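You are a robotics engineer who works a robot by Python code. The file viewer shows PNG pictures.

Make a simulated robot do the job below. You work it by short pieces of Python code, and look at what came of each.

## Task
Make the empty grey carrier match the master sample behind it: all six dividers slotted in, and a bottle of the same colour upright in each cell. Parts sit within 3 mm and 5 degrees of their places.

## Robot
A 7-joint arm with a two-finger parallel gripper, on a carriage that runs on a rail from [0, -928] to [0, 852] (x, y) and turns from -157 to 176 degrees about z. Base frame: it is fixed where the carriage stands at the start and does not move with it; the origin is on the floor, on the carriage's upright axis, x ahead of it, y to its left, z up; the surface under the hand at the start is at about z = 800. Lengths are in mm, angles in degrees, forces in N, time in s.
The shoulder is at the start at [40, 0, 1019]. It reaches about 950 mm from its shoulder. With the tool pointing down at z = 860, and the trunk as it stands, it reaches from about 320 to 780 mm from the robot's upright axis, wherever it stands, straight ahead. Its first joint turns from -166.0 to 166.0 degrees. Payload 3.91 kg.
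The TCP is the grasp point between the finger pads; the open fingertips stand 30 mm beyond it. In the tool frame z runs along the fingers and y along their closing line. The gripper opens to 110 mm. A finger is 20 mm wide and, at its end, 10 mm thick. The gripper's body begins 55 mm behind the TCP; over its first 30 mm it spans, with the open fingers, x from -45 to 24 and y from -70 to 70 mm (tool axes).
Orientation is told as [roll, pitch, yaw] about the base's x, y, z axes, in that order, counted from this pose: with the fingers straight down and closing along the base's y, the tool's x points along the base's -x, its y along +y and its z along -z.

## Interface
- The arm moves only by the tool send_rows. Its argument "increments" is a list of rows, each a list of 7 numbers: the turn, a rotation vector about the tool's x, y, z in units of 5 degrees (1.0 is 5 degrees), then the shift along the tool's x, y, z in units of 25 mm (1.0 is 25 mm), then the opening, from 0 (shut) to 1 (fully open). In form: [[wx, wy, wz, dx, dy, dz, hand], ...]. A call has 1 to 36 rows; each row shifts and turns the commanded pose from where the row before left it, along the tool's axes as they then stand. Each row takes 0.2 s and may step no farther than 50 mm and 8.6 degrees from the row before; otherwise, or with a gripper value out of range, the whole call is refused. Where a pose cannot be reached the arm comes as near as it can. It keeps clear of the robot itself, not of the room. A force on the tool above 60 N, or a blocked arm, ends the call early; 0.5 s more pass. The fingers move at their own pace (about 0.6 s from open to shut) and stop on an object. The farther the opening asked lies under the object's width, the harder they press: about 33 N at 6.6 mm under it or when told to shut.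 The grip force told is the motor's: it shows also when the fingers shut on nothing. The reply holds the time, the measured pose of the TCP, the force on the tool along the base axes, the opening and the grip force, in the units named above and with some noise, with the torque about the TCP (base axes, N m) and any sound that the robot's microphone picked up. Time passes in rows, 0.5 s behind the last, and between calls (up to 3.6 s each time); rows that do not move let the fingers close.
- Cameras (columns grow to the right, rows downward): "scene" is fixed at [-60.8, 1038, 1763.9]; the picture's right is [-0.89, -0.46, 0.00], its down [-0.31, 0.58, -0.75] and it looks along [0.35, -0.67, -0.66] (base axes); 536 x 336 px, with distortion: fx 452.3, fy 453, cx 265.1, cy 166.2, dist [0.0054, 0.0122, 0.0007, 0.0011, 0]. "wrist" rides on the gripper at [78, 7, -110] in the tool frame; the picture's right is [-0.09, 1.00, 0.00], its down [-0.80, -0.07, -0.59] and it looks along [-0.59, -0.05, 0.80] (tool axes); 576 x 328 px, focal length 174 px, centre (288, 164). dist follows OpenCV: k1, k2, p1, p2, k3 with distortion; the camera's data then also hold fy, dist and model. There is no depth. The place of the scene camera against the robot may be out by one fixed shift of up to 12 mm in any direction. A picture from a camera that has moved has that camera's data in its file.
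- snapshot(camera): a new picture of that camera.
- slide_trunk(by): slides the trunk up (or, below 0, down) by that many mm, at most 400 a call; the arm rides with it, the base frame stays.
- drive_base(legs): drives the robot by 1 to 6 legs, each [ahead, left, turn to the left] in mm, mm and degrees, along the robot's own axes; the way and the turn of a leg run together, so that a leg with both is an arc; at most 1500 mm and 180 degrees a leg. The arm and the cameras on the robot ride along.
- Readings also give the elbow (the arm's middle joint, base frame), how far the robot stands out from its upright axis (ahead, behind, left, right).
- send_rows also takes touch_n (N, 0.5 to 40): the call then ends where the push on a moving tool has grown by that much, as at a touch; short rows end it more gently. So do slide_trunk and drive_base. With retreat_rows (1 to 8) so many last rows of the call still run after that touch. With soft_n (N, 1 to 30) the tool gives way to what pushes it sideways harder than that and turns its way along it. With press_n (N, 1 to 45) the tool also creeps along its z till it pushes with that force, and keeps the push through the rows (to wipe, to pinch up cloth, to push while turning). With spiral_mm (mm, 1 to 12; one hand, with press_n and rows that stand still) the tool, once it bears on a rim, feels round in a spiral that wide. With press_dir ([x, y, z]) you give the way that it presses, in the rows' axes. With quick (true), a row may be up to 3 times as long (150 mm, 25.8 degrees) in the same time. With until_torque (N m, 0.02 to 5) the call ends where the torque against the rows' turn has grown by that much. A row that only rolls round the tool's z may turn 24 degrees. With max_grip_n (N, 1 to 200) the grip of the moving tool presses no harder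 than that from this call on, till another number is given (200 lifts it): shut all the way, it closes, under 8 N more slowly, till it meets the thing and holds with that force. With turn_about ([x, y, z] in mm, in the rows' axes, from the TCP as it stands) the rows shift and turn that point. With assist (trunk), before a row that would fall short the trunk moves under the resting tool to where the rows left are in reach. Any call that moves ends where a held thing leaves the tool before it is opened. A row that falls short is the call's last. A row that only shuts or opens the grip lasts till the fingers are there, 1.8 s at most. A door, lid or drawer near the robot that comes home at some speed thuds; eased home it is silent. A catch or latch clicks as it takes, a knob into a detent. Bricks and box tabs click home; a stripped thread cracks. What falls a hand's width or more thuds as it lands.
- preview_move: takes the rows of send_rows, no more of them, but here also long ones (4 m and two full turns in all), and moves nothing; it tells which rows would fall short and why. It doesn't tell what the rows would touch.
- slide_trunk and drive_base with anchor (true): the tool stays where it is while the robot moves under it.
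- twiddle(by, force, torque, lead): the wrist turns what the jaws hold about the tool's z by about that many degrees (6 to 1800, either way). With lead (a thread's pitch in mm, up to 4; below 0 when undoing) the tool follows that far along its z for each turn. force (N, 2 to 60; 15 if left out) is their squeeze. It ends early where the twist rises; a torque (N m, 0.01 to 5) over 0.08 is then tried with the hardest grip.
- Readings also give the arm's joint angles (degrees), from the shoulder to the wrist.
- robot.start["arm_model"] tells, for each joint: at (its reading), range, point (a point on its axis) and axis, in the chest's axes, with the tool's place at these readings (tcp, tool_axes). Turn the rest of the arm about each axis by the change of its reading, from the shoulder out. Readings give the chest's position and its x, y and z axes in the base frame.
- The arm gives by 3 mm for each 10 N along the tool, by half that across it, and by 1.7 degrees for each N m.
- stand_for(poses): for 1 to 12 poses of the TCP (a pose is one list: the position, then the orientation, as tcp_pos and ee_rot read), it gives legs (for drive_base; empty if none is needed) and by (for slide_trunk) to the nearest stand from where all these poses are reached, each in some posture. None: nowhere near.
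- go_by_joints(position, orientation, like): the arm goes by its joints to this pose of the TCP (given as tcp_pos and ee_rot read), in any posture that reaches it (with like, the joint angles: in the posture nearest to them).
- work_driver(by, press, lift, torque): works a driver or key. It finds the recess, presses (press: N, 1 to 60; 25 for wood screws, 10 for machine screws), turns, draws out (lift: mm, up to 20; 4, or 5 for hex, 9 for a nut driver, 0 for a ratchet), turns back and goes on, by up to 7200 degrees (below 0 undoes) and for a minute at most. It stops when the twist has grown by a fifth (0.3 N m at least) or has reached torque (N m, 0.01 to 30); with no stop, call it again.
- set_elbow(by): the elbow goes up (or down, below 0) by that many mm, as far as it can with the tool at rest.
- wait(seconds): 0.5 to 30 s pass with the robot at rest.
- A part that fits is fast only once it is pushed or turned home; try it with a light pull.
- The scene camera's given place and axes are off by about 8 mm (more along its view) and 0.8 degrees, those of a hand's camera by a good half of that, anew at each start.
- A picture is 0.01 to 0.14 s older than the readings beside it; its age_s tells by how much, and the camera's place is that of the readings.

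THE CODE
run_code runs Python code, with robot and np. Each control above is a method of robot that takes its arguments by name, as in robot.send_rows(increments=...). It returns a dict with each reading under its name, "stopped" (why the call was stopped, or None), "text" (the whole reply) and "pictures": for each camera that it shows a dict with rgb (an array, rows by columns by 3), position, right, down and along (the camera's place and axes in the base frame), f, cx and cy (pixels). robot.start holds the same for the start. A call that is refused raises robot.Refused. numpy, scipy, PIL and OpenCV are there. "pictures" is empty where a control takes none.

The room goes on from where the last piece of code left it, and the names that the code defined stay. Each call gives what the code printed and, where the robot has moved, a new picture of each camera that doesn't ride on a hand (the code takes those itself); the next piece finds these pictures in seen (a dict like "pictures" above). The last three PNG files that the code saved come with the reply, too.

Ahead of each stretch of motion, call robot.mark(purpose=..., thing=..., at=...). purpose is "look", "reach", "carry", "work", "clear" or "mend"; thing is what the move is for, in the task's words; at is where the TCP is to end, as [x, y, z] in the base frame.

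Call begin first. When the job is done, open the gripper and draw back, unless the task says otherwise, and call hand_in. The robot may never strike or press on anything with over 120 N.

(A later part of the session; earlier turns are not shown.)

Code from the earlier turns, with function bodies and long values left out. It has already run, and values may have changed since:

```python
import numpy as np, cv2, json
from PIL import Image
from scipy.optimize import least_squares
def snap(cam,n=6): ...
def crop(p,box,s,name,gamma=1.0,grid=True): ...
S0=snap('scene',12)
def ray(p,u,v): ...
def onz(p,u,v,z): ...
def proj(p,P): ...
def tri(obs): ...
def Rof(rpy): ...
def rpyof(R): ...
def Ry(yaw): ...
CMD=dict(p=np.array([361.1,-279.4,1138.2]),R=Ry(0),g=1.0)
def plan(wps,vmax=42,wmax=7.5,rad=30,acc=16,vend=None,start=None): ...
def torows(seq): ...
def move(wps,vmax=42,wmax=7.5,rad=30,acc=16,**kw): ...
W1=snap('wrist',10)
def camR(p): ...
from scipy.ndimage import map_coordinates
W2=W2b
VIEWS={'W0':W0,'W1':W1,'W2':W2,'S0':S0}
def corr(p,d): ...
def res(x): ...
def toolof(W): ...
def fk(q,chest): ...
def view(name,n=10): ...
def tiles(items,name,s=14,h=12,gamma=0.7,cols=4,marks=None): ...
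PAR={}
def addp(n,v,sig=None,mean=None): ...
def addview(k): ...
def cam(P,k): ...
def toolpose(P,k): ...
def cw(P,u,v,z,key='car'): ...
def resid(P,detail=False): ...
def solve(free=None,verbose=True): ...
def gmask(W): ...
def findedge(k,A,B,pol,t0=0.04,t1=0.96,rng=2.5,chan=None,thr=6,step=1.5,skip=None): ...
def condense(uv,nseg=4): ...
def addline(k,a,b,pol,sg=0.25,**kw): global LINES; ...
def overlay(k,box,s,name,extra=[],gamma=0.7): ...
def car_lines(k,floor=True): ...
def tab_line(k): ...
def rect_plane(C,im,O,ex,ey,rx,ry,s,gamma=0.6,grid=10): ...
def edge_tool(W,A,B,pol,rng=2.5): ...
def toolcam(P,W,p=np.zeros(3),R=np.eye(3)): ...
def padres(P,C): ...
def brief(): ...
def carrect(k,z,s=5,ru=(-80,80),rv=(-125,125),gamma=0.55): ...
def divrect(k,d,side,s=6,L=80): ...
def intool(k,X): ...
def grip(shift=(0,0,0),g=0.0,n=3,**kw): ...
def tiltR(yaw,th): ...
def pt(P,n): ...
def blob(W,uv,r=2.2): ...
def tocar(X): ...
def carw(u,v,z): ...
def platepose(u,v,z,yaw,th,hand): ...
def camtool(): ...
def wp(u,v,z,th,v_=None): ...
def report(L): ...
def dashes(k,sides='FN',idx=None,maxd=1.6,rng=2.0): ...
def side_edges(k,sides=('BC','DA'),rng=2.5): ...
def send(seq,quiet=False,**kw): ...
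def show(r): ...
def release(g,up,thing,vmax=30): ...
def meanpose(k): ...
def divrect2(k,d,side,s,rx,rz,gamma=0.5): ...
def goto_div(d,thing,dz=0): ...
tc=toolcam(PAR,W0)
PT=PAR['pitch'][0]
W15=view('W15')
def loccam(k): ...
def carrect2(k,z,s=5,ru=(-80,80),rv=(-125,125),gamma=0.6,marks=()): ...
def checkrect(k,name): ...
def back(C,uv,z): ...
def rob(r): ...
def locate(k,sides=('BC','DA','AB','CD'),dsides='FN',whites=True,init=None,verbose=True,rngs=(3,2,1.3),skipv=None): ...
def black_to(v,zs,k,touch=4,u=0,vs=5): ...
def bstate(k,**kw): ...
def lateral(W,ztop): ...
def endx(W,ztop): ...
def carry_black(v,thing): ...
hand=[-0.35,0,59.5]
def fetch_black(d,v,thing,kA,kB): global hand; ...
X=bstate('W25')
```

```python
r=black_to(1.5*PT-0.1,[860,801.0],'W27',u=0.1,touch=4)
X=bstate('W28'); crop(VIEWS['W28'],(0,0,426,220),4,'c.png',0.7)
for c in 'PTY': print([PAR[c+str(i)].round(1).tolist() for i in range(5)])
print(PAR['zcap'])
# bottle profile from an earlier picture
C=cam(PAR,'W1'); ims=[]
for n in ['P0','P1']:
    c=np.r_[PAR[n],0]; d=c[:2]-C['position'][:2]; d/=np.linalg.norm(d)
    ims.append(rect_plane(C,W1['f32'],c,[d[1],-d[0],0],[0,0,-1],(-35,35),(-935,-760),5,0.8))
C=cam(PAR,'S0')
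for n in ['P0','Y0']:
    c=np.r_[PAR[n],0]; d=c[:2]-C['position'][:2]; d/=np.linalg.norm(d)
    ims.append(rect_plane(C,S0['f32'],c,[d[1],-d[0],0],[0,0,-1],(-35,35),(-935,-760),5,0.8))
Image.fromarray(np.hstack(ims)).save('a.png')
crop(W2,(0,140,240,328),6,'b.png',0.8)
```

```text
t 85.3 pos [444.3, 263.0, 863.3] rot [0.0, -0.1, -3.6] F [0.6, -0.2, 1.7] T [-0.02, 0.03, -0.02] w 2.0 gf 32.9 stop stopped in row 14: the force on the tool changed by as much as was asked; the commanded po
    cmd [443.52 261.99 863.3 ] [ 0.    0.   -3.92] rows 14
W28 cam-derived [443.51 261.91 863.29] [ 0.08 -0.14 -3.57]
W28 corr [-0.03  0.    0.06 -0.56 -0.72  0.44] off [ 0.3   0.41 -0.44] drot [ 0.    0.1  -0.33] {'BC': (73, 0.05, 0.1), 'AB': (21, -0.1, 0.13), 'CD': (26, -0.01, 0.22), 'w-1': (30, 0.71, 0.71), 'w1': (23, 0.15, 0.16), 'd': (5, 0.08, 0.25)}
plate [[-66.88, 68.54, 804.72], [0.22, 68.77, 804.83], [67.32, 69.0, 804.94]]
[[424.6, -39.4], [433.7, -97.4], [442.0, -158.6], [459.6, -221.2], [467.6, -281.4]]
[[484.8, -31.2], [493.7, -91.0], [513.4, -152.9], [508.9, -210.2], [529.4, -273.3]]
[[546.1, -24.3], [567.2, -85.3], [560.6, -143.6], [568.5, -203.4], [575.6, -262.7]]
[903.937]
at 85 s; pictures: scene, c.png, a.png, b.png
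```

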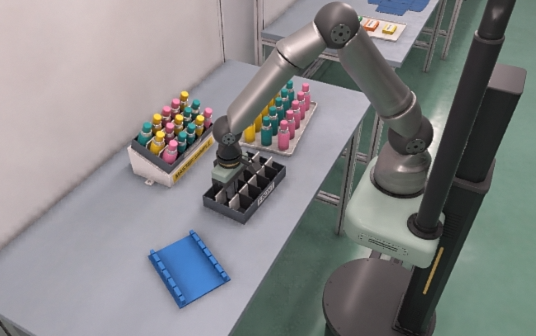

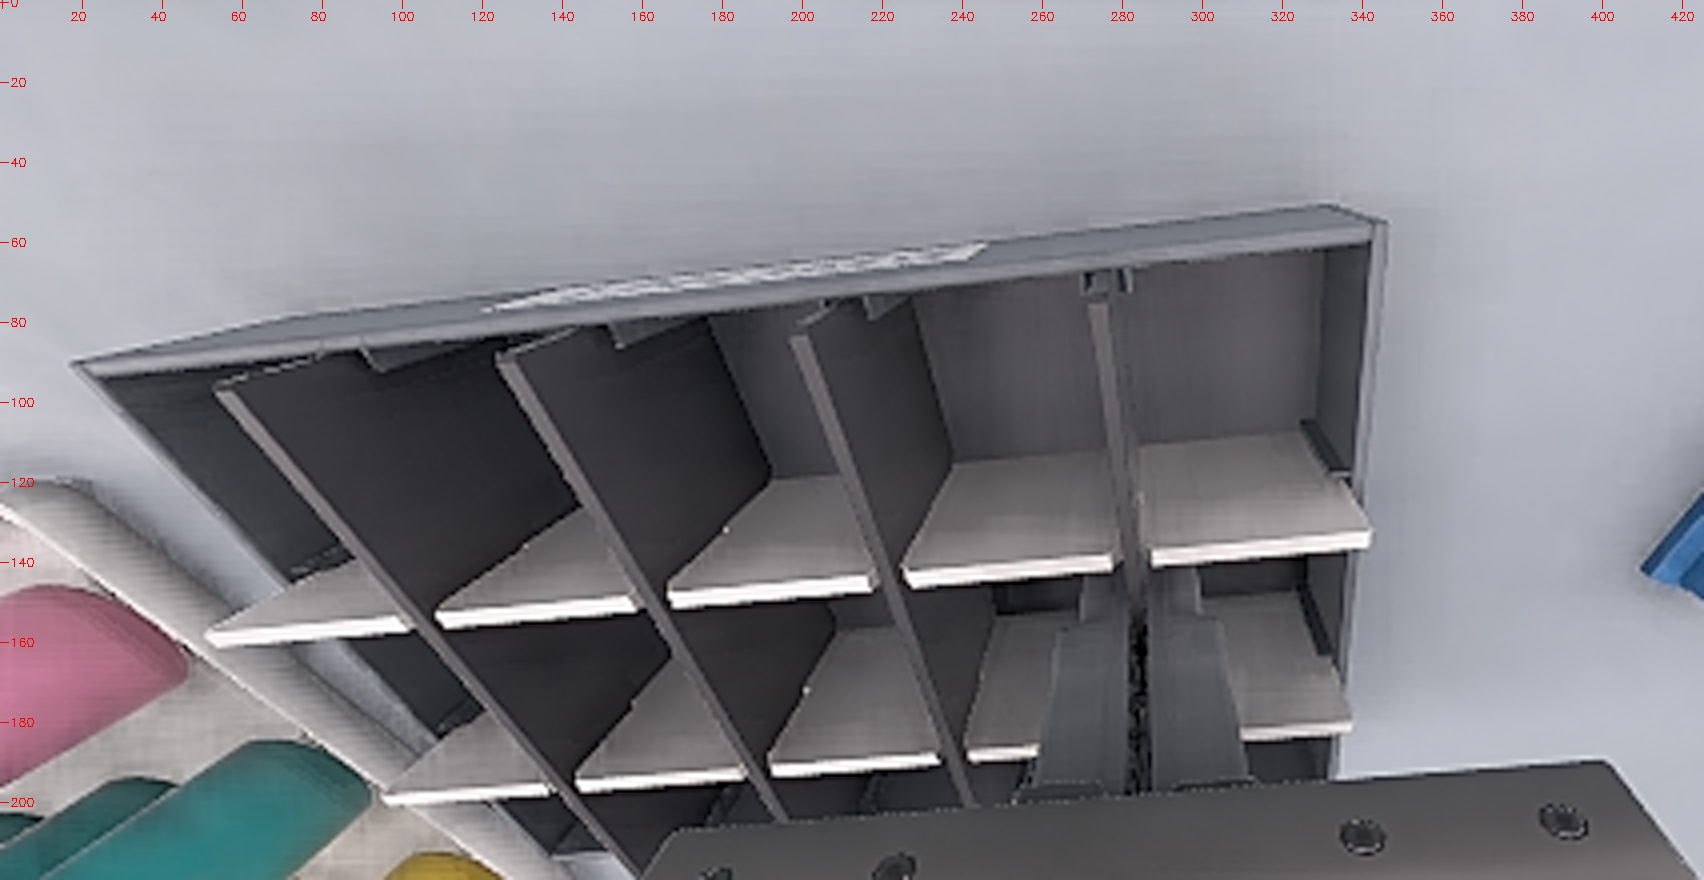

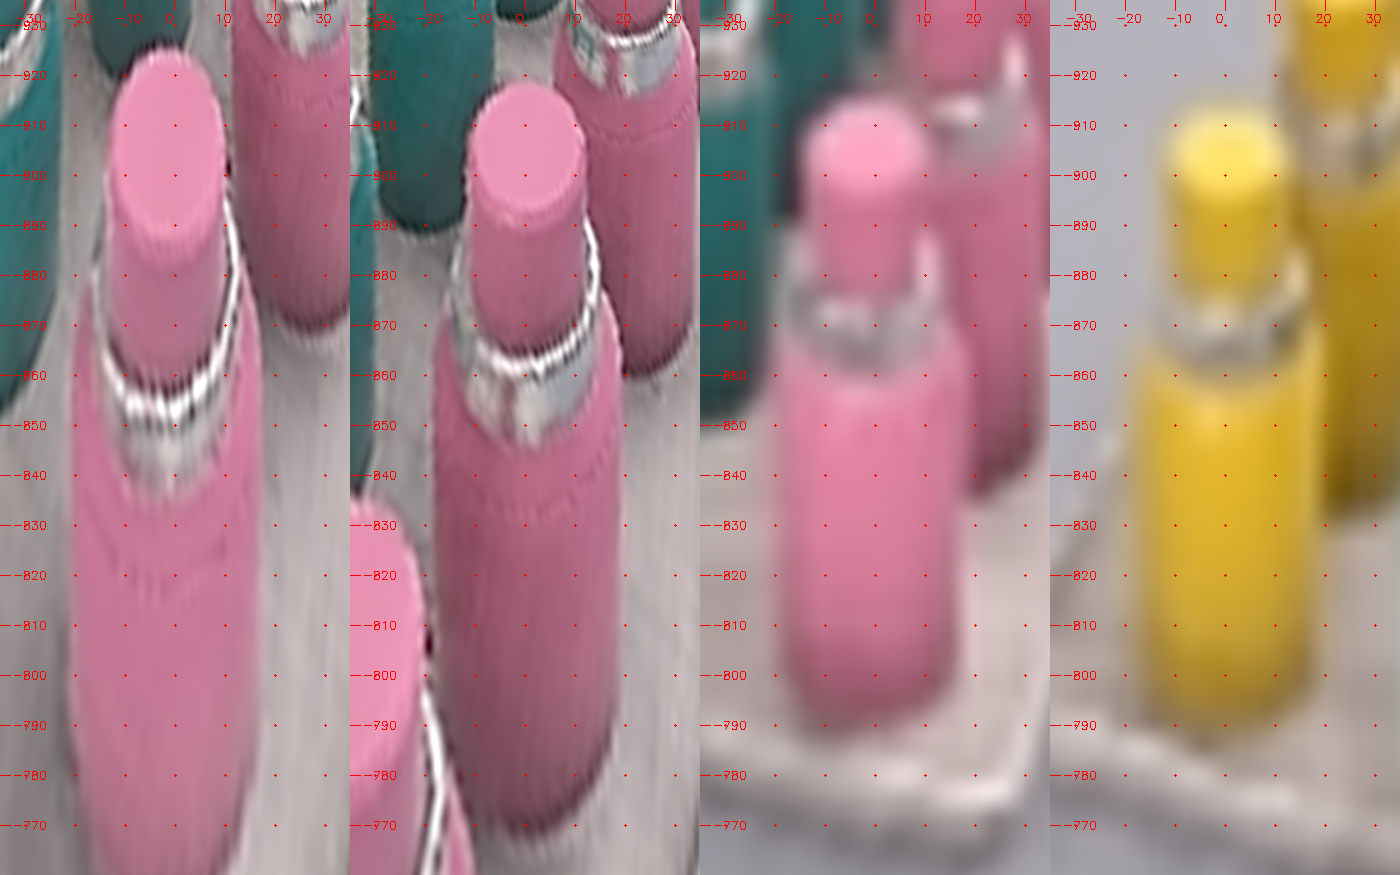

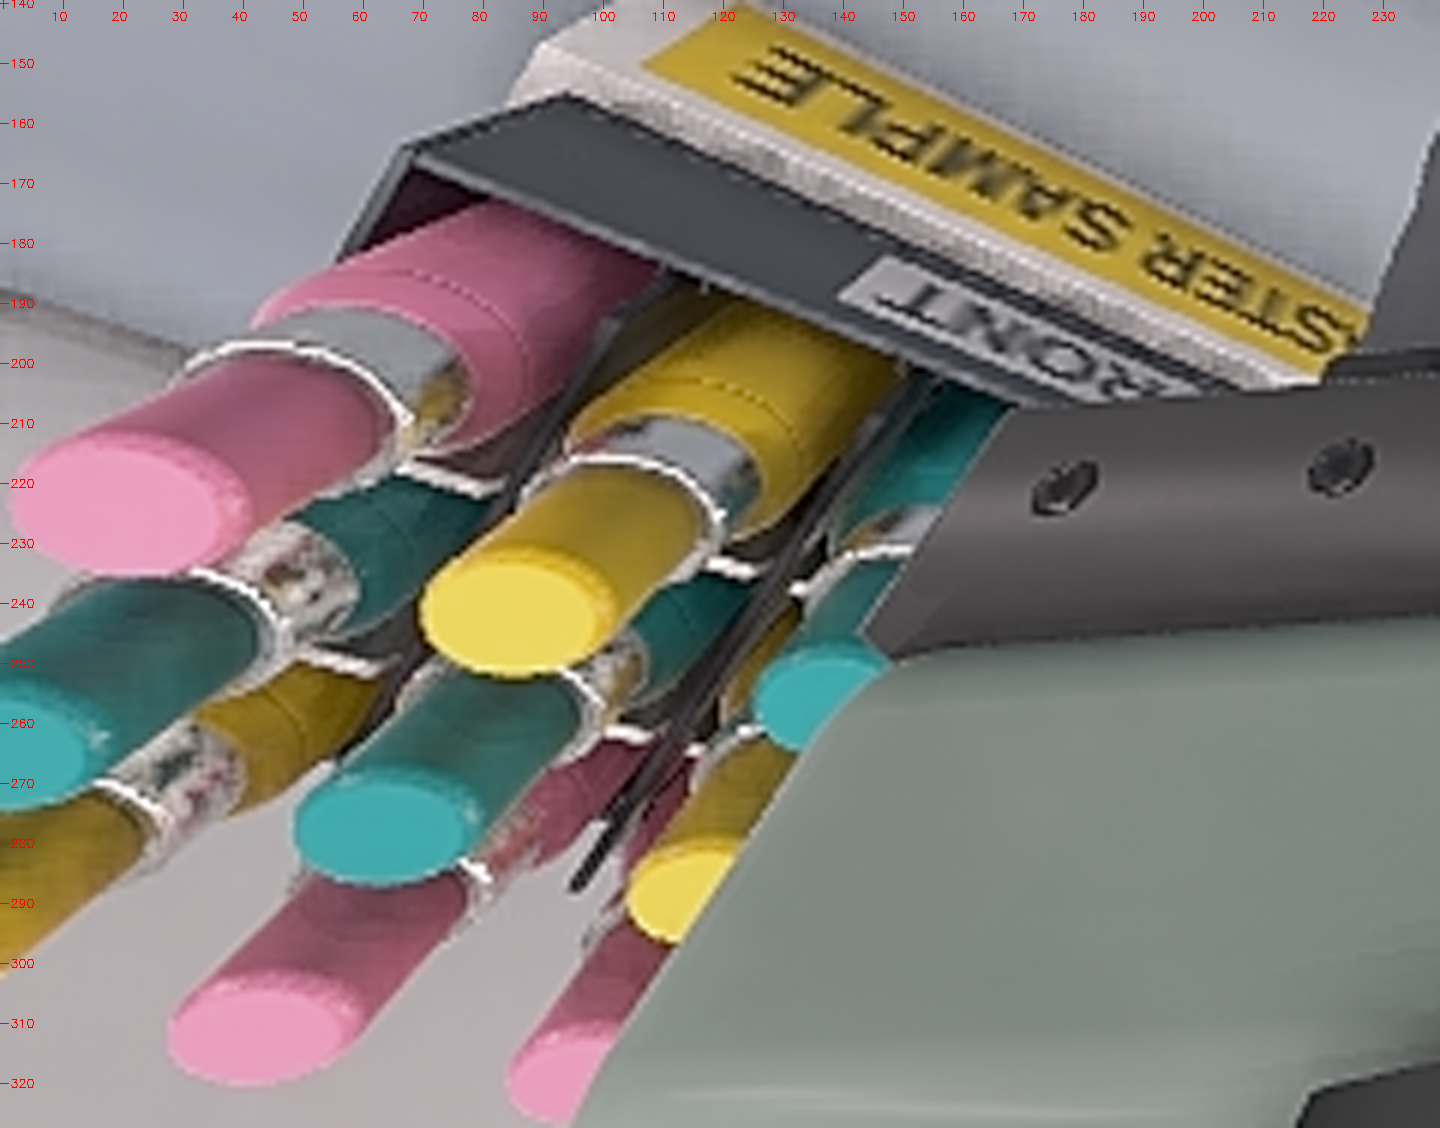

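```python
def capfit(C,W,c0,z,mask=None,iters=3,R=(6,15),usemask=True,angs=None):
    """centre and radius of a cap's bright top face on the plane z"""
    im=W['f32'];m=gmask(W) if usemask else None;c=np.array(c0[:2],float);rs=np.arange(0,R[1],0.1)
    for it in range(iters):
        uv=proj(C,[[c[0]+dx,c[1]+dy,z] for dx in(-2,0,2) for dy in(-2,0,2)])
        if uv[:,0].min()<1 or uv[:,0].max()>574 or uv[:,1].min()<1 or uv[:,1].max()>326: return None
        col=np.median(np.stack([map_coordinates(im[...,k],uv[:,::-1].T,order=1) for k in range(3)],1),0)
        if np.ptp(col)<45: return None
        pts=[]
        for a in (np.radians(np.arange(0,360,7.5)) if angs is None else angs):
            P=np.c_[c[0]+rs*np.cos(a),c[1]+rs*np.sin(a),np.full(len(rs),z)];uv=proj(C,P)
            if uv[:,0].min()<1 or uv[:,0].max()>574 or uv[:,1].min()<1 or uv[:,1].max()>326: continue
            pr=np.stack([map_coordinates(im[...,k],uv[:,::-1].T,order=1) for k in range(3)],1)
            d=np.linalg.norm(pr-col,axis=1);i0=np.argmax(d>32)
            if d[i0]<=32 or rs[i0]<R[0]-3: continue
            th=max(24,0.5*d[i0:i0+20].max());i=np.argmax(d>th)
            if m is not None and m[int(uv[i,1]),int(uv[i,0])]: continue
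            pts.append(P[i,:2])
        if len(pts)<12: return None
        pts=np.array(pts)
        o=least_squares(lambda x:np.r_[np.linalg.norm(pts-x[:2],axis=1)-x[2],(x[2]-11)*0.5],[c[0],c[1],11],loss='cauchy',f_scale=0.4);c=o.x[:2]
    return c,o.x[2],len(pts),float(np.median(np.abs(o.fun)))
base={'P':np.array([426.3,-39.0]),'T':np.array([485.5,-31.3]),'Y':np.array([545.5,-24.3])}
BOT={}
for cc in 'PTY':
    for i in range(5):
        n=cc+str(i);g=base[cc]+i*np.array([7.7,-59.6]);BOT[n]=g;s_=n+' '
        for k in ['W0','W1']:
            f=capfit(cam(PAR,k),VIEWS[k],g,904)
            s_+=' | %s %s'%(k,None if f is None else (f[0].round(1),round(f[1],1),f[2],round(f[3],2)))
        print(s_)
print(tri([(cam(PAR,'S0'),172.8,142.8),(cam(PAR,'W0'),510,190.5)]),tri([(cam(PAR,'S0'),207.7,110),(cam(PAR,'W2'),21,225)]))
```

```text
P0  | W0 (array([427.1, -38. ]), np.float64(11.1), 48, 0.2) | W1 (array([426.9, -39.7]), np.float64(11.4), 48, 0.24)
P1  | W0 (array([434.6, -97.7]), np.float64(11.4), 48, 0.16) | W1 (array([434.4, -99.3]), np.float64(10.9), 48, 0.16)
P2  | W0 (array([ 442.2, -157.7]), np.float64(11.2), 37, 0.2) | W1 (array([ 441.8, -159. ]), np.float64(10.9), 48, 0.13)
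P3  | W0 (array([ 449.3, -217.8]), np.float64(11.3), 48, 0.17) | W1 None
P4  | W0 (array([ 456.6, -276.7]), np.float64(11.3), 48, 0.2) | W1 None
T0  | W0 (array([486.6, -31.3]), np.float64(10.5), 48, 0.18) | W1 (array([485.9, -31.5]), np.float64(11.0), 48, 0.19)
T1  | W0 None | W1 (array([493.4, -91.1]), np.float64(10.8), 48, 0.25)
T2  | W0 None | W1 (array([ 500.7, -151.1]), np.float64(10.6), 48, 0.21)
T3  | W0 (array([ 507.6, -210.3]), np.float64(9.6), 48, 0.17) | W1 (array([ 507.9, -210.3]), np.float64(10.9), 48, 0.25)
T4  | W0 (array([ 514.9, -269.9]), np.float64(9.5), 48, 0.17) | W1 None
Y0  | W0 (array([545.3, -24.5]), np.float64(9.4), 23, 0.27) | W1 (array([544.9, -24.6]), np.float64(10.4), 37, 0.24)
Y1  | W0 None | W1 (array([552.3, -83.6]), np.float64(10.6), 48, 0.34)
Y2  | W0 (array([ 559.6, -144.1]), np.float64(9.0), 23, 0.24) | W1 (array([ 559.5, -143.2]), np.float64(10.6), 48, 0.22)
Y3  | W0 (array([ 566.6, -203.2]), np.float64(9.5), 48, 0.34) | W1 (array([ 566.5, -202.2]), np.float64(10.9), 48, 0.21)
Y4  | W0 (array([ 574. , -262.6]), np.float64(9.2), 48, 0.38) | W1 (array([ 573.6, -261. ]), np.float64(11.1), 34, 0.3)
(array([637.603, 252.868, 950.16 ]), [0.5, 0.5]) (array([637.673,  69.821, 951.927]), [0.9, 0.9])
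at 85 s; pictures: none, as the robot has not moved
```

```python
for cc,(o,d) in dict(P=((427,-38.8),(7.4,-59.7)),T=((486.1,-31.4),(7.3,-59.6)),Y=((545.1,-24.4),(7.2,-59.4))).items():
    for i in range(5): BOT[cc+str(i)]=np.array(o)+i*np.array(d)
CNAME=dict(P='pink',T='teal',Y='yellow')
release(18,42,'fourth short black divider')
view('W29'); locate('W29')
YB=PAR['car'][2]-0.3; OFF=np.array([0.4,-0.1,0])
tgt=np.r_[BOT['T0'],915]+OFF
robot.mark(purpose='reach',thing='teal bottle',at=tgt.round(1).tolist())
r=move([((475,50,953),YB,38),(tgt+[0,0,36],YB,38)],rad=30)
W30=view('W30'); W30['tp']=meanpose('W30'); C=cam(PAR,'W30')
for n in BOT:
    f=capfit(C,W30,BOT[n],904)
    if f is not None: print(n,f[0].round(1),(f[0]-BOT[n]).round(1),round(f[1],1),f[2],round(f[3],2))
crop(W30,(0,0,576,328),3,'a.png',0.9); crop(VIEWS['W29'],(0,0,426,220),4,'b.png',0.7)
```

```text
t 87.0 pos [444.0, 262.4, 906.8] rot [0.0, -0.1, -3.6] F [-0.5, -0.7, -0.5] T [-0.01, 0.01, -0.04] w 18.2 gf 0.1 stop None
    cmd [443.52 261.99 905.3 ] [ 0.    0.   -3.92] rows 5
W29 cam-derived [442.1  261.57 904.93] [ 0.03 -0.09 -3.61]
W29 corr [-0.01  0.04  0.08 -0.45 -0.08 -0.37] off [ 0.77  0.09 -0.01] drot [ 0.01  0.04 -0.34] {'BC': (58, 0.1, 0.14), 'DA': (15, 1.51, 1.51), 'AB': (18, -0.08, 0.15), 'CD': (25, -0.1, 0.11), 'w-1': (33, 0.42, 0.42), 'w1': (17, 0.04, 0.1), 'd': (9, 0.01, 0.19)}
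t 89.5 pos [488.1, -31.0, 951.1] rot [0.1, 0.2, -4.0] F [-0.6, 0.1, -0.6] T [0.01, -0.02, 0.02] w 38.1 gf 0.1 stop None
    cmd [486.5 -31.5 951. ] [ 0.    0.   -4.09] rows 11
W30 cam-derived [487.06 -31.81 950.56] [ 0.1  -0.05 -3.92]
P0 [426.8 -40.2] [-0.2 -1.4] 11.3 48 0.27
P1 [ 434.  -100.2] [-0.4 -1.7] 11.5 48 0.2
P2 [ 441.7 -160.7] [-0.1 -2.5] 10.9 48 0.18
P3 [ 449.3 -221.1] [ 0.1 -3.2] 10.8 48 0.16
P4 [ 456.8 -281.3] [ 0.2 -3.7] 10.5 48 0.14
T0 [486.3 -31.8] [ 0.2 -0.4] 11.0 48 0.4
T1 [493.8 -93.3] [ 0.4 -2.3] 10.5 36 0.27
T2 [ 501.9 -153.3] [ 1.2 -2.7] 10.6 48 0.2
T3 [ 509.7 -213.4] [ 1.7 -3.2] 10.5 48 0.22
T4 [ 516.9 -273.6] [ 1.6 -3.8] 10.4 48 0.2
Y0 [545.7 -25.2] [ 0.6 -0.8] 11.0 39 0.16
Y4 [ 576.1 -265.2] [ 2.2 -3.2] 9.6 41 0.18
at 90 s; pictures: scene, a.png, b.png
```

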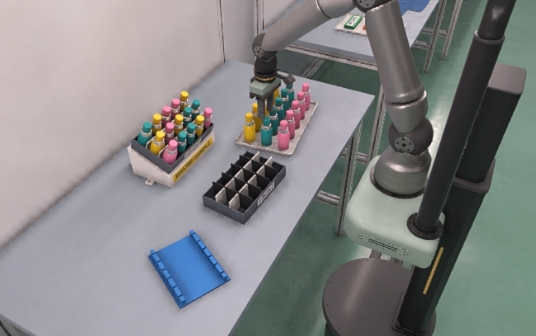

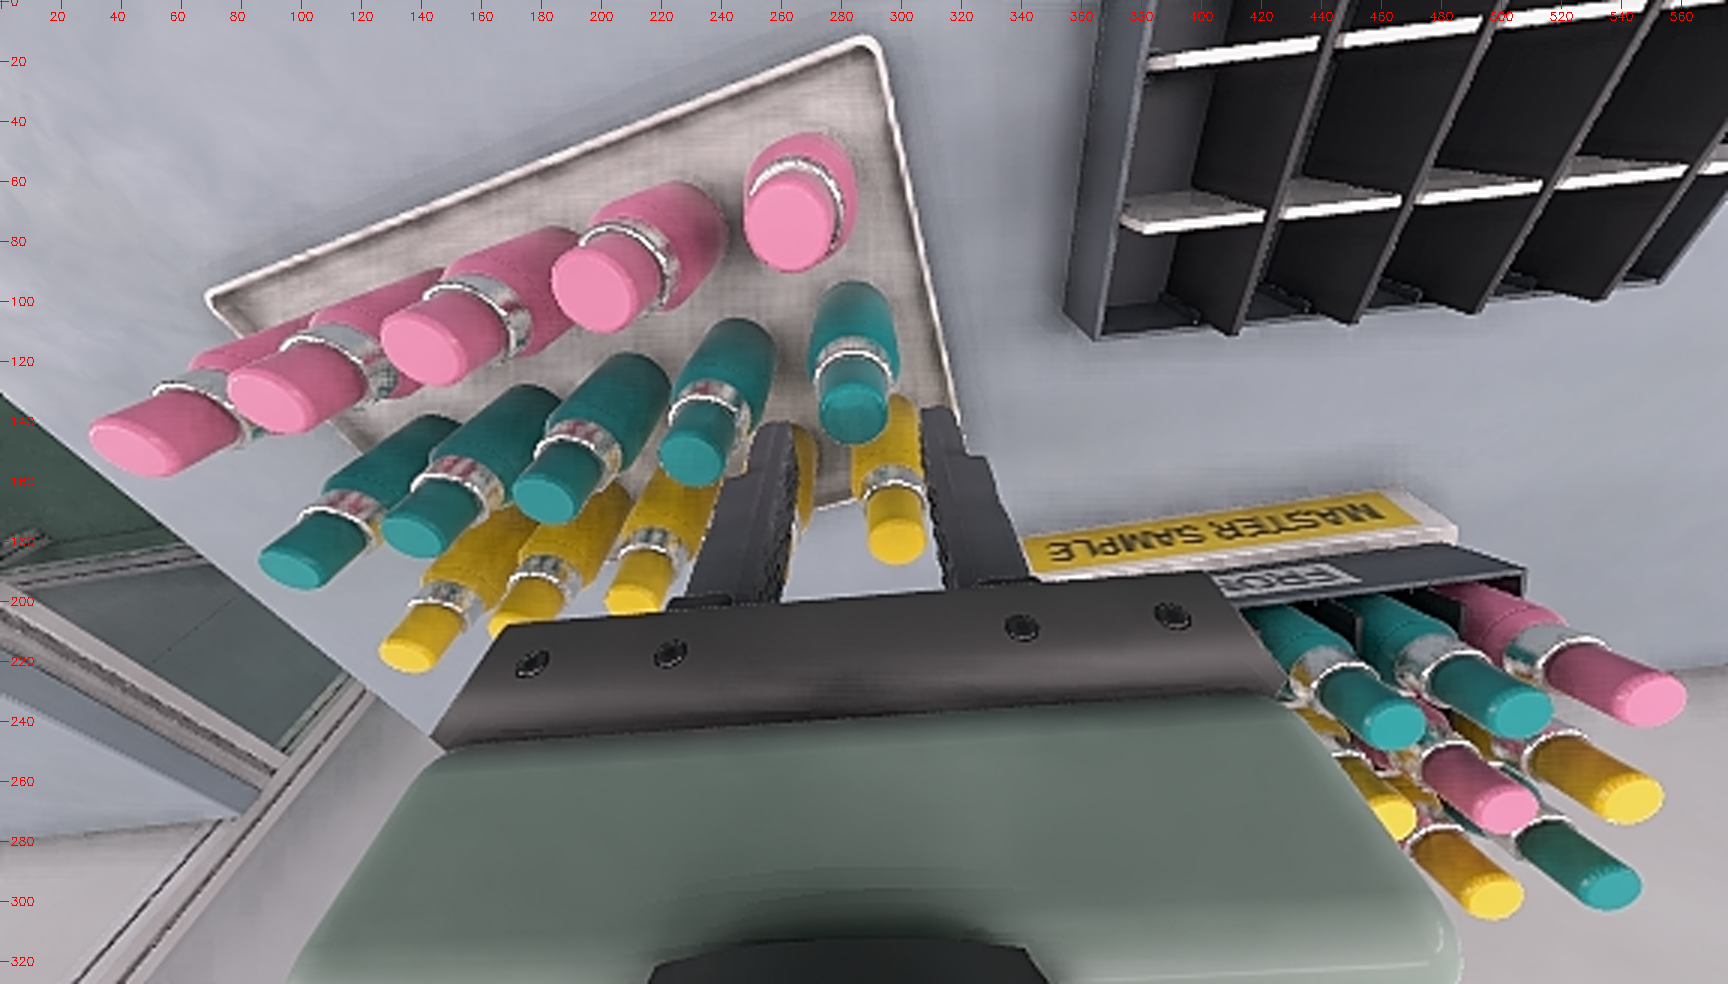

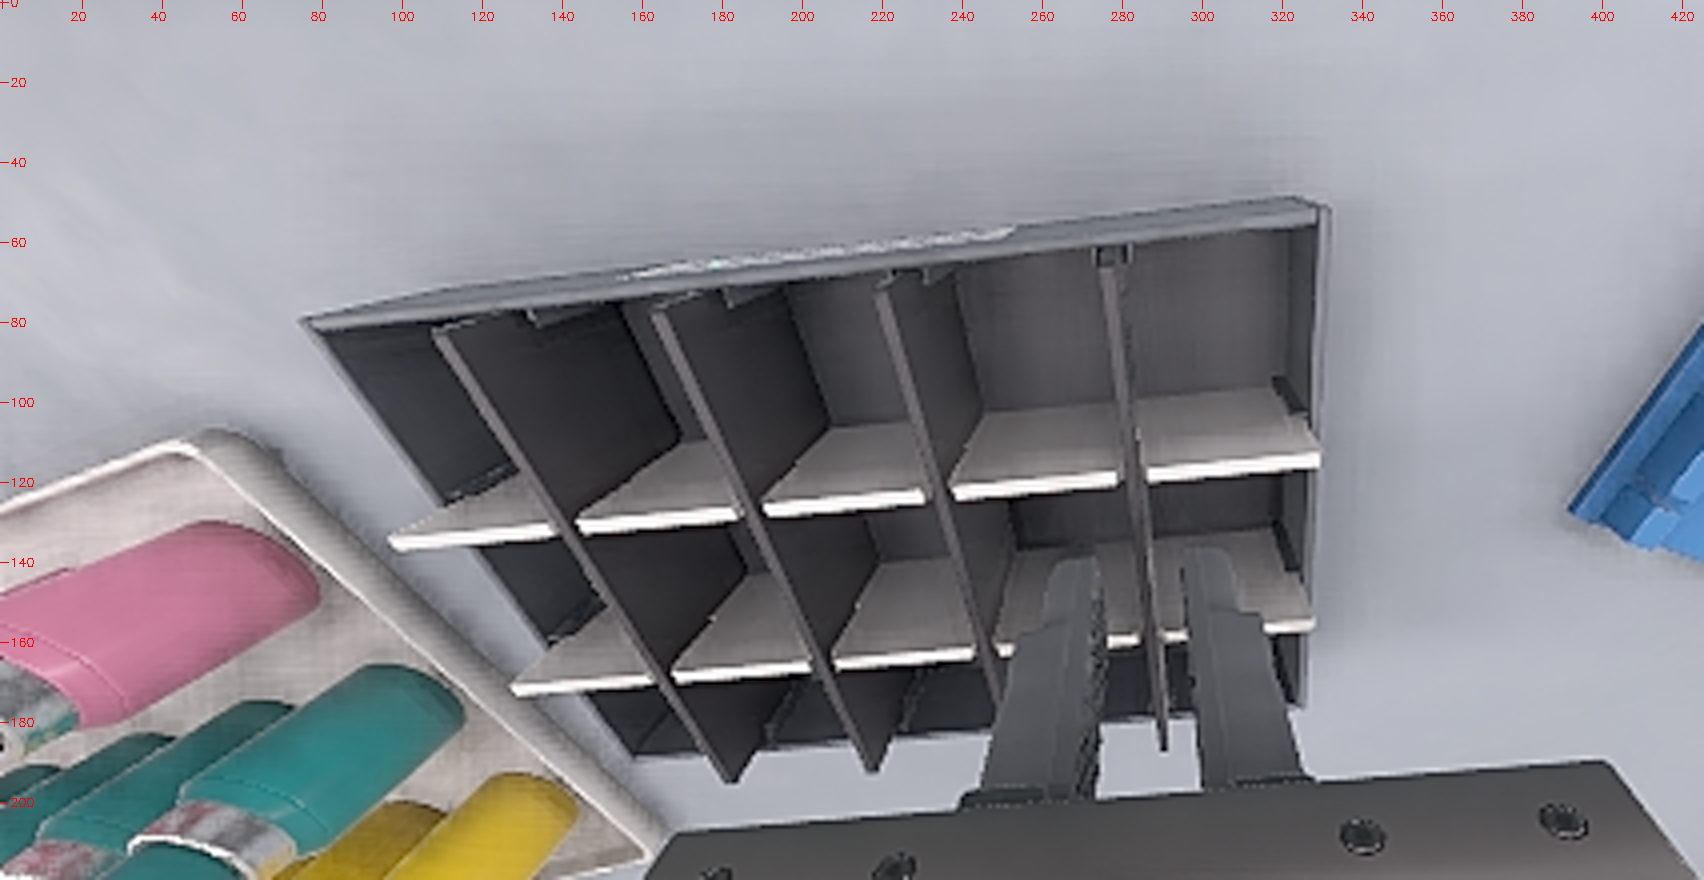

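```python
OBS=[]
for k in ['W0','W1','W30']:
    C=cam(PAR,k)
    for n in BOT:
        f=capfit(C,VIEWS[k],BOT[n],904)
        if f is not None and f[2]>=36: OBS.append((k,n,proj(C,np.r_[f[0],904])[0]))
def gridxy(x,n):
    a=np.radians(x[2]);e1=np.array([np.cos(a),np.sin(a)]);e2=np.array([np.sin(a),-np.cos(a)])
    return x[:2]+'PTY'.index(n[0])*x[3]*e1+int(n[1])*x[4]*e2
def f(x):
    P=dict(PAR);r=[]
    for i,k in enumerate(['W0','W1','W30']):
        P['v'+k]=PAR.get('v'+k,np.zeros(6))+x[6+6*i:12+6*i]; r+=list(x[6+6*i:12+6*i]/([.08]*3+[.5]*3))
    Cs={k:cam(P,k) for k in ['W0','W1','W30']}
    for k,n,uv in OBS: r+=list((proj(Cs[k],np.r_[gridxy(x,n),x[5]])[0]-uv)/0.3)
    return np.array(r)
o=least_squares(f,np.r_[427,-39,7,60,60,905,np.zeros(18)]); print(o.x[:6],o.x[6:].reshape(3,6),np.abs(o.fun).max(),np.sqrt(np.mean(o.fun**2)))
GX=o.x[:6].copy(); ZC=GX[5]
for n in BOT: BOT[n]=gridxy(GX,n)
print({n:v.round(1).tolist() for n,v in BOT.items()})
```

```text
[426.244 -39.438   7.151  59.382  59.848 905.711] [[-0.021 -0.048  0.066  0.091  0.09   0.161]
 [-0.089 -0.118 -0.054 -0.055 -0.309  0.384]
 [ 0.035 -0.051 -0.028 -0.036  0.219 -0.545]] 2.289169399564723 0.7234197882599723
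{'P0': [426.2, -39.4], 'P1': [433.7, -98.8], 'P2': [441.1, -158.2], 'P3': [448.6, -217.6], 'P4': [456.0, -277.0], 'T0': [485.2, -32.0], 'T1': [492.6, -91.4], 'T2': [500.1, -150.8], 'T3': [507.5, -210.2], 'T4': [515.0, -269.6], 'Y0': [544.1, -24.7], 'Y1': [551.5, -84.0], 'Y2': [559.0, -143.4], 'Y3': [566.4, -202.8], 'Y4': [573.9, -262.2]}
at 90 s; pictures: none, as the robot has not moved
```

```python
tgt=np.r_[BOT['T0'],916.5]+OFF
r=move([(tgt,YB,36,18)])
W31=view('W31'); z=meanpose('W31')[0][2]
f=capfit(tc,W31,(0,0),z-905.5,usemask=False); print(z,f)
crop(W31,(200,70,370,210),8,'a.png',0.8)
```

```text
t 90.7 pos [486.5, -32.9, 917.1] rot [0.1, 0.2, -4.0] F [0.3, -1.0, -1.0] T [0.01, -0.02, 0.03] w 36.1 gf 0.2 stop None
    cmd [485.56 -32.15 916.5 ] [ 0.    0.   -4.09] rows 3
W31 cam-derived [486.88 -31.63 915.96] [ 0.11  0.02 -4.11]
916.5198605048028 (array([-1.226, -0.214]), np.float64(10.426002052207245), 44, 0.30785074363420506)
at 91 s; pictures: scene, a.png
```

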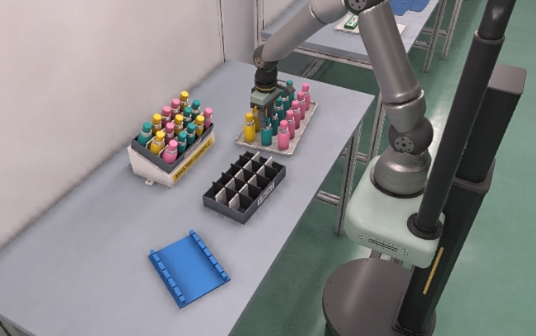

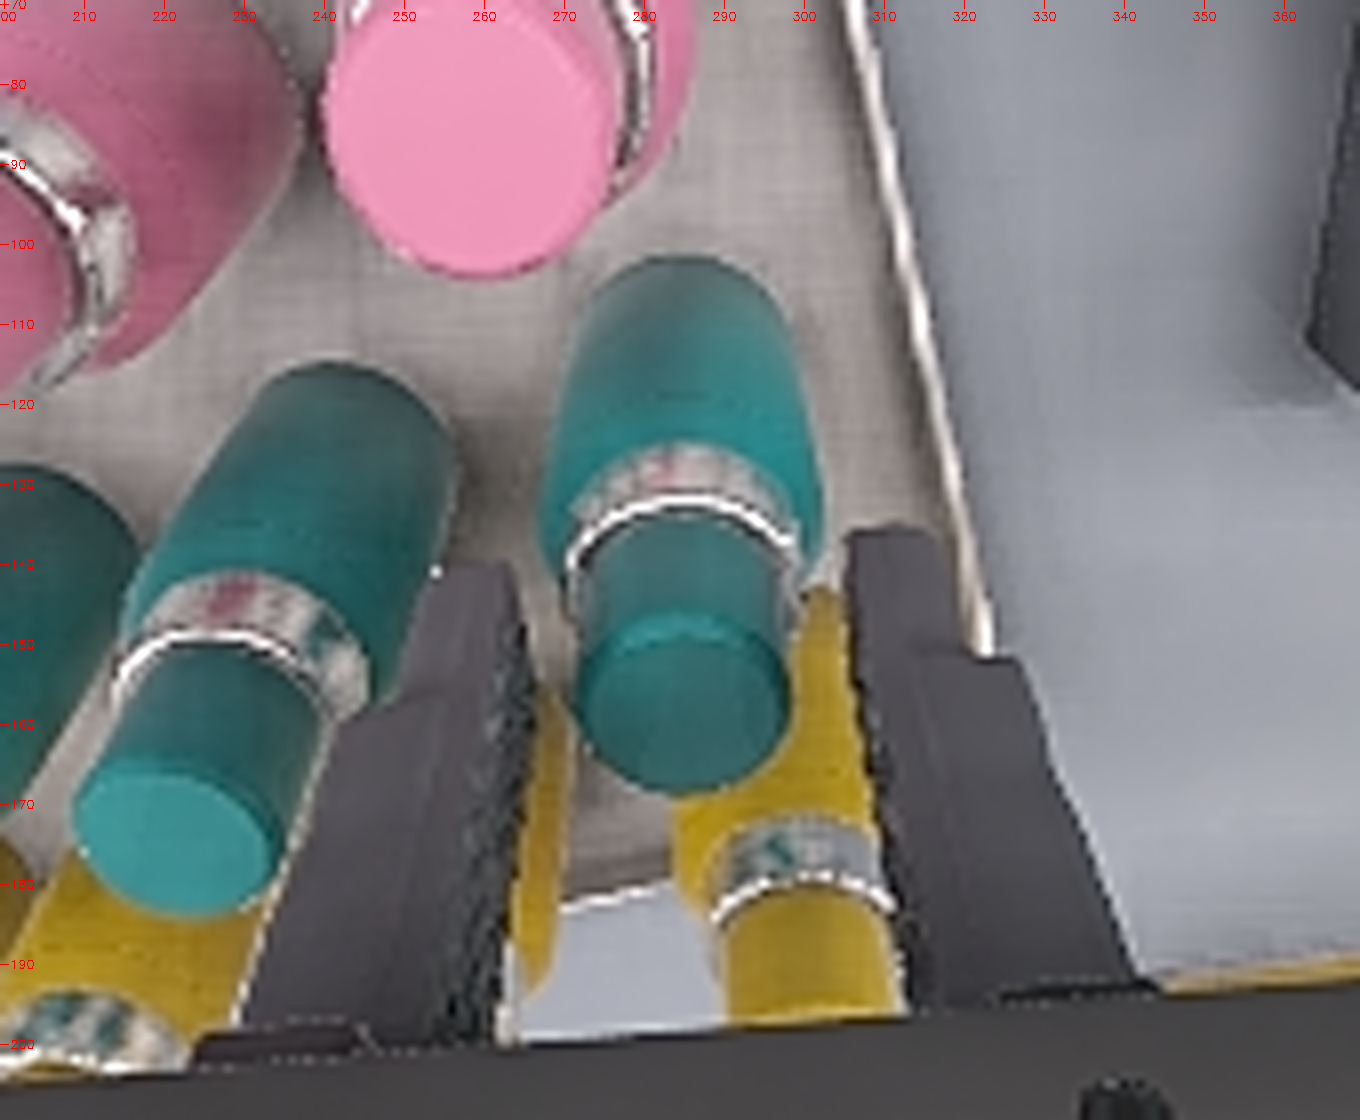

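```python
def colfeat(im,cc):
    R,G,B=im[...,0],im[...,1],im[...,2]
    return {'T':(G+B)/2-R,'P':R-G,'Y':(R+G)/2-B}[cc]
def footfit(W,cc,zb,c0=(0,0),C=None,show_=None):
    """centre of the held bottle's foot in the tool frame, from its near outline"""
    C=C or tc;F=colfeat(W['f32'],cc);F=F/(W['f32'].mean(2)+40);c=np.array(c0,float);rs=np.arange(13,26,0.1)
    for it in range(2):
        pts=[]
        for a in np.radians(np.arange(-65,66,5)):
            P=np.c_[c[0]+rs*np.cos(a),c[1]+rs*np.sin(a),np.full(len(rs),zb-2)];uv=proj(C,P)
            from scipy.ndimage import gaussian_filter1d as gf
            pr=map_coordinates(F,uv[:,::-1].T,order=1);g=-gf(pr,6,order=1,mode='nearest');i=np.argmax(g)
            if 3<i<len(rs)-4: pts.append(P[i,:2])
        pts=np.array(pts)
        o=least_squares(lambda x:np.linalg.norm(pts-x,axis=1)-19.0,c,loss='cauchy',f_scale=0.4);c=o.x
    return c,len(pts),float(np.median(np.abs(o.fun)))
print(footfit(W31,'T',113.5))
for n in ['P0','T1']:
    p,R=meanpose('W31');X=(np.r_[BOT[n],905.5]-p)@R;print(n,X,capfit(tc,W31,X[:2],X[2]), footfit(W31,n[0],113.5,X[:2]))
r=grip((-0.4,-0.2,0),g=15); assert 19<r['width']<25
W32=view('W32'); print(footfit(W32,'T',113.5))
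CELL=lambda row,col:((row-1)*PT,(2-col)*PT)
u,v=CELL(2,0); ZG=916.5; hb=[-0.3,0,113.5]
robot.mark(purpose='carry',thing='teal bottle',at=cw(PAR,u,v,918.5).round(1).tolist())
p0=CMD['p'].copy(); p,R=platepose(u,v,868,YB,0,hb); p=p+[0.3,-0.1,0]
r=move([(p0+[0,0,82],None,15,28),(p+[0,0,16],R,15),(p,R,15,9)],rad=[28,8])
W33=view('W33'); p,R=locate('W33'); f=footfit(W33,'T',113.5); print(f, tocar(p+R@np.r_[f[0],113.5]),(u,v))
crop(W33,(100,0,400,210),5,'a.png',0.7); crop(W32,(200,70,370,210),8,'b.png',0.8)
```

```text
(array([-1.423, -0.308]), 27, 0.23244545427927932)
P0 [ 59.393 -11.465  11.094] (array([ 58.81, -12.18]), np.float64(11.348633015295775), 48, 0.23712287410399746) (array([ 58.295, -12.281]), 27, 0.22947715695552162)
T1 [-10.492 -58.625  10.917] (array([-12.134, -60.1  ]), np.float64(10.447390075548308), 34, 0.1888978436942157) (array([-13.229, -59.378]), 27, 0.14401346464444487)
t 91.7 pos [486.5, -33.0, 917.1] rot [0.1, 0.2, -4.0] F [-0.3, -0.3, -0.2] T [-0.04, -0.02, -0.02] w 22.3 gf 32.5 stop None
    ['mean force: [0.19, -0.68, 0.12]']
    cmd [485.95 -32.37 916.5 ] [ 0.    0.   -4.09] rows 3
W32 cam-derived [486.88 -31.76 916.06] [ 0.1   0.02 -4.11]
(array([-1.359, -0.033]), 27, 0.12119473574567863)
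t 95.1 pos [491.2, 282.4, 980.6] rot [0.1, 0.2, -4.0] F [-0.5, -0.4, -2.3] T [0.0, -0.01, 0.0] w 22.3 gf 32.3 stop None
    cmd [491.13 281.64 981.5 ] [ 0.    0.   -4.09] rows 15
W33 cam-derived [491.03 282.54 981.53] [ 0.04  0.05 -4.02]
W33 corr [-0.04 -0.01  0.04 -0.25  0.29  0.61] off [ 0.26 -0.84 -0.32] drot [-0.01 -0.09 -0.1 ] {'BC': (38, 0.08, 0.11), 'DA': (15, 0.1, 0.38), 'AB': (22, -0.09, 0.23), 'CD': (26, -0.09, 0.11), 'w-1': (28, 0.45, 0.48), 'w1': (25, 0.3, 0.3), 'd': (7, 0.14, 0.18)}
(array([1.018, 0.615]), 27, 0.9527122693017311) [[ 44.507  93.416 868.322]] (np.float64(46.01187971658921), np.float64(92.02375943317843))
at 95 s; pictures: scene, a.png, b.png
```

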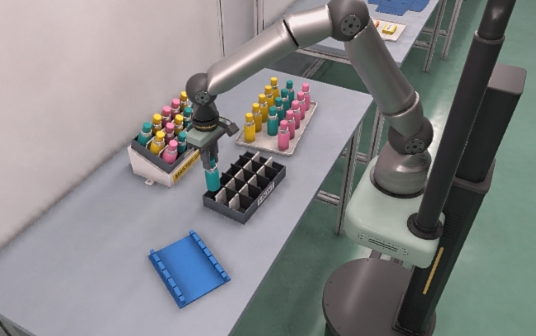

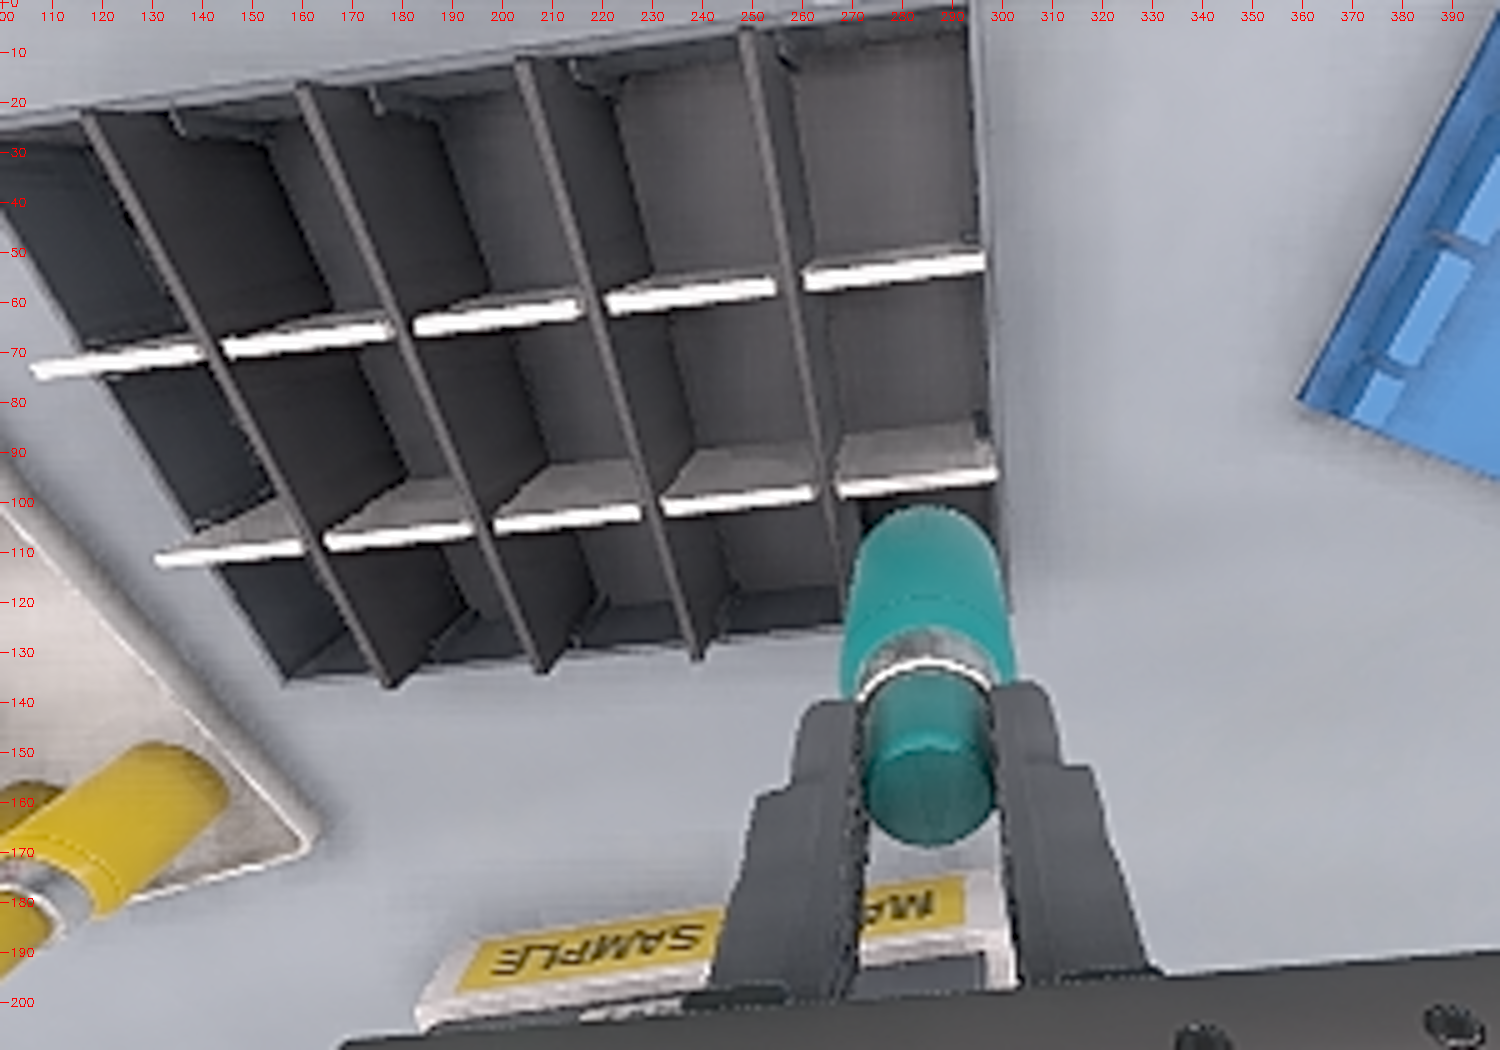

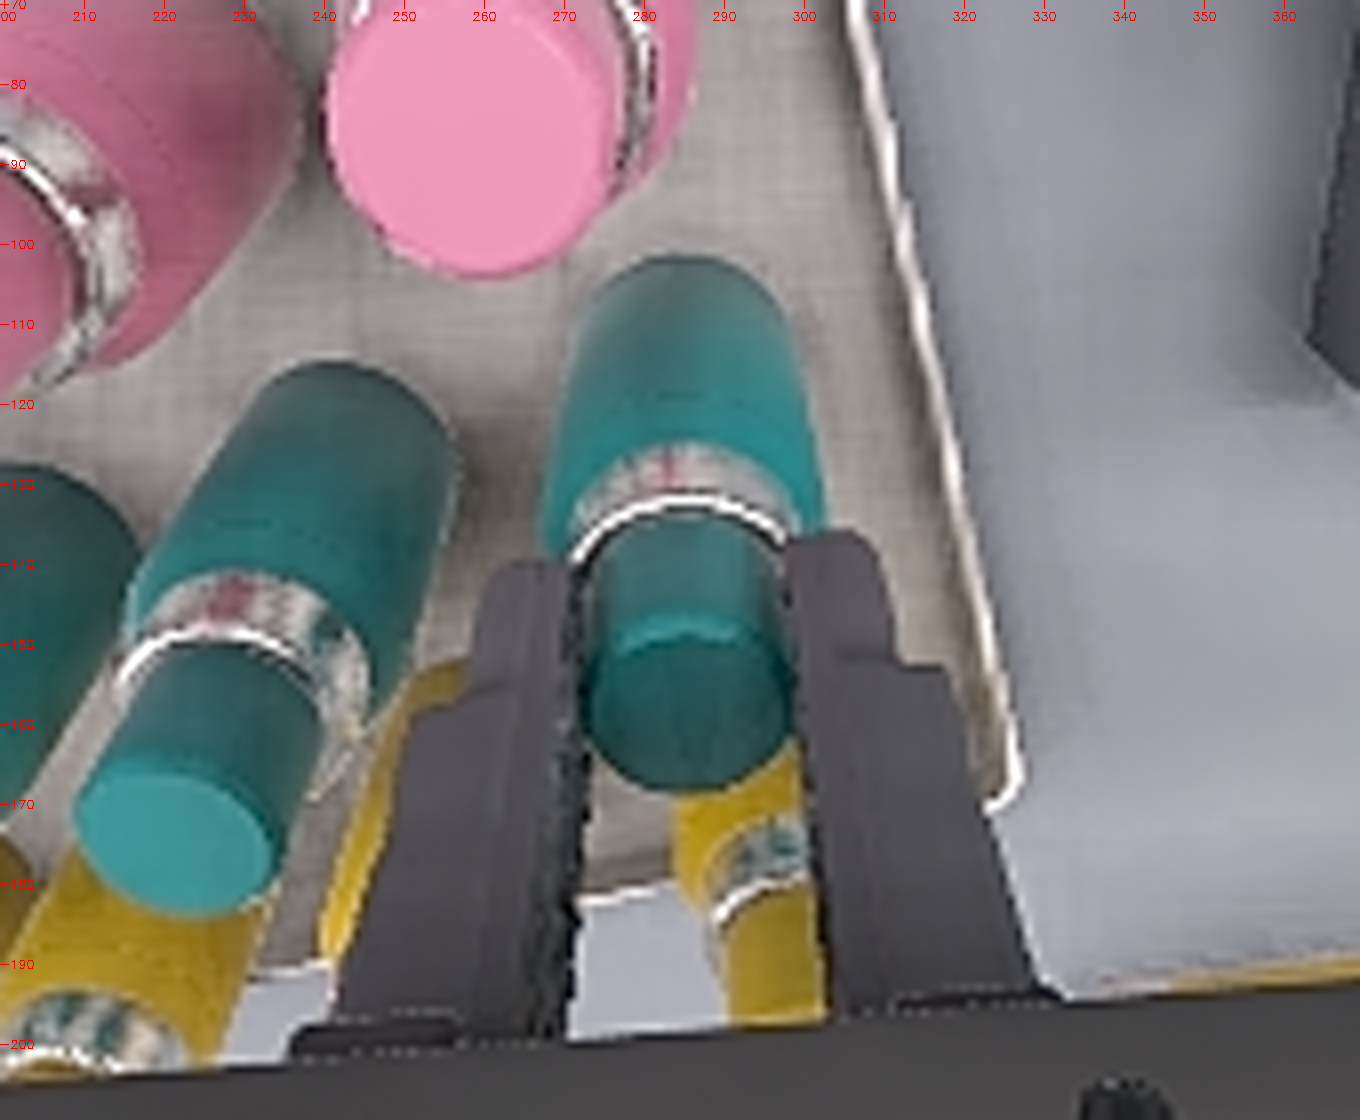

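```python
PT=46.1
def lower(k,u,v,hb,touch=3.5):
    p,R=VIEWS[k]['loc']; foot=p+R@np.array(hb); d=cw(PAR,u,v,0)-foot; d[2]=0
    p0=CMD['p'].copy()
    return move([(p0+d+[0,0,-4],None,None,5),(p0+d+[0,0,801-foot[2]],None,None,5)],rad=2,touch_n=touch)
u,v=CELL(2,0); hb=[-0.6,0,113.5]
r=lower('W33',u+0.1,v+0.1,hb)
W34=view('W34'); p,R=locate('W34'); print(tocar(p+R@np.array(hb)),(u,v))
crop(W34,(100,0,400,210),5,'a.png',0.7)
```

```text
t 98.7 pos [491.8, 281.4, 918.5] rot [0.1, 0.2, -4.0] F [0.3, 0.6, 1.1] T [-0.01, 0.0, -0.03] w 22.3 gf 33.0 stop stopped in row 14: the force on the tool changed by as much as was asked; the commanded po
    cmd [491.17 281.14 918.5 ] [ 0.    0.   -4.09] rows 14
W34 cam-derived [491.05 281.2  917.65] [-0.01  0.04 -3.99]
W34 corr [-0.01 -0.07  0.18 -1.27  0.32 -0.69] off [ 1.11 -0.43  0.98] drot [-0.03 -0.02 -0.25] {'BC': (26, 0.23, 0.23), 'DA': (16, -0.04, 0.36), 'AB': (26, -0.02, 0.16), 'CD': (34, -0.05, 0.11), 'w-1': (36, 0.61, 0.61), 'w1': (32, 0.18, 0.18), 'd': (5, -0.11, 0.11)}
[[ 45.517  91.857 804.023]] (46.1, 92.2)
at 99 s; pictures: scene, a.png
```

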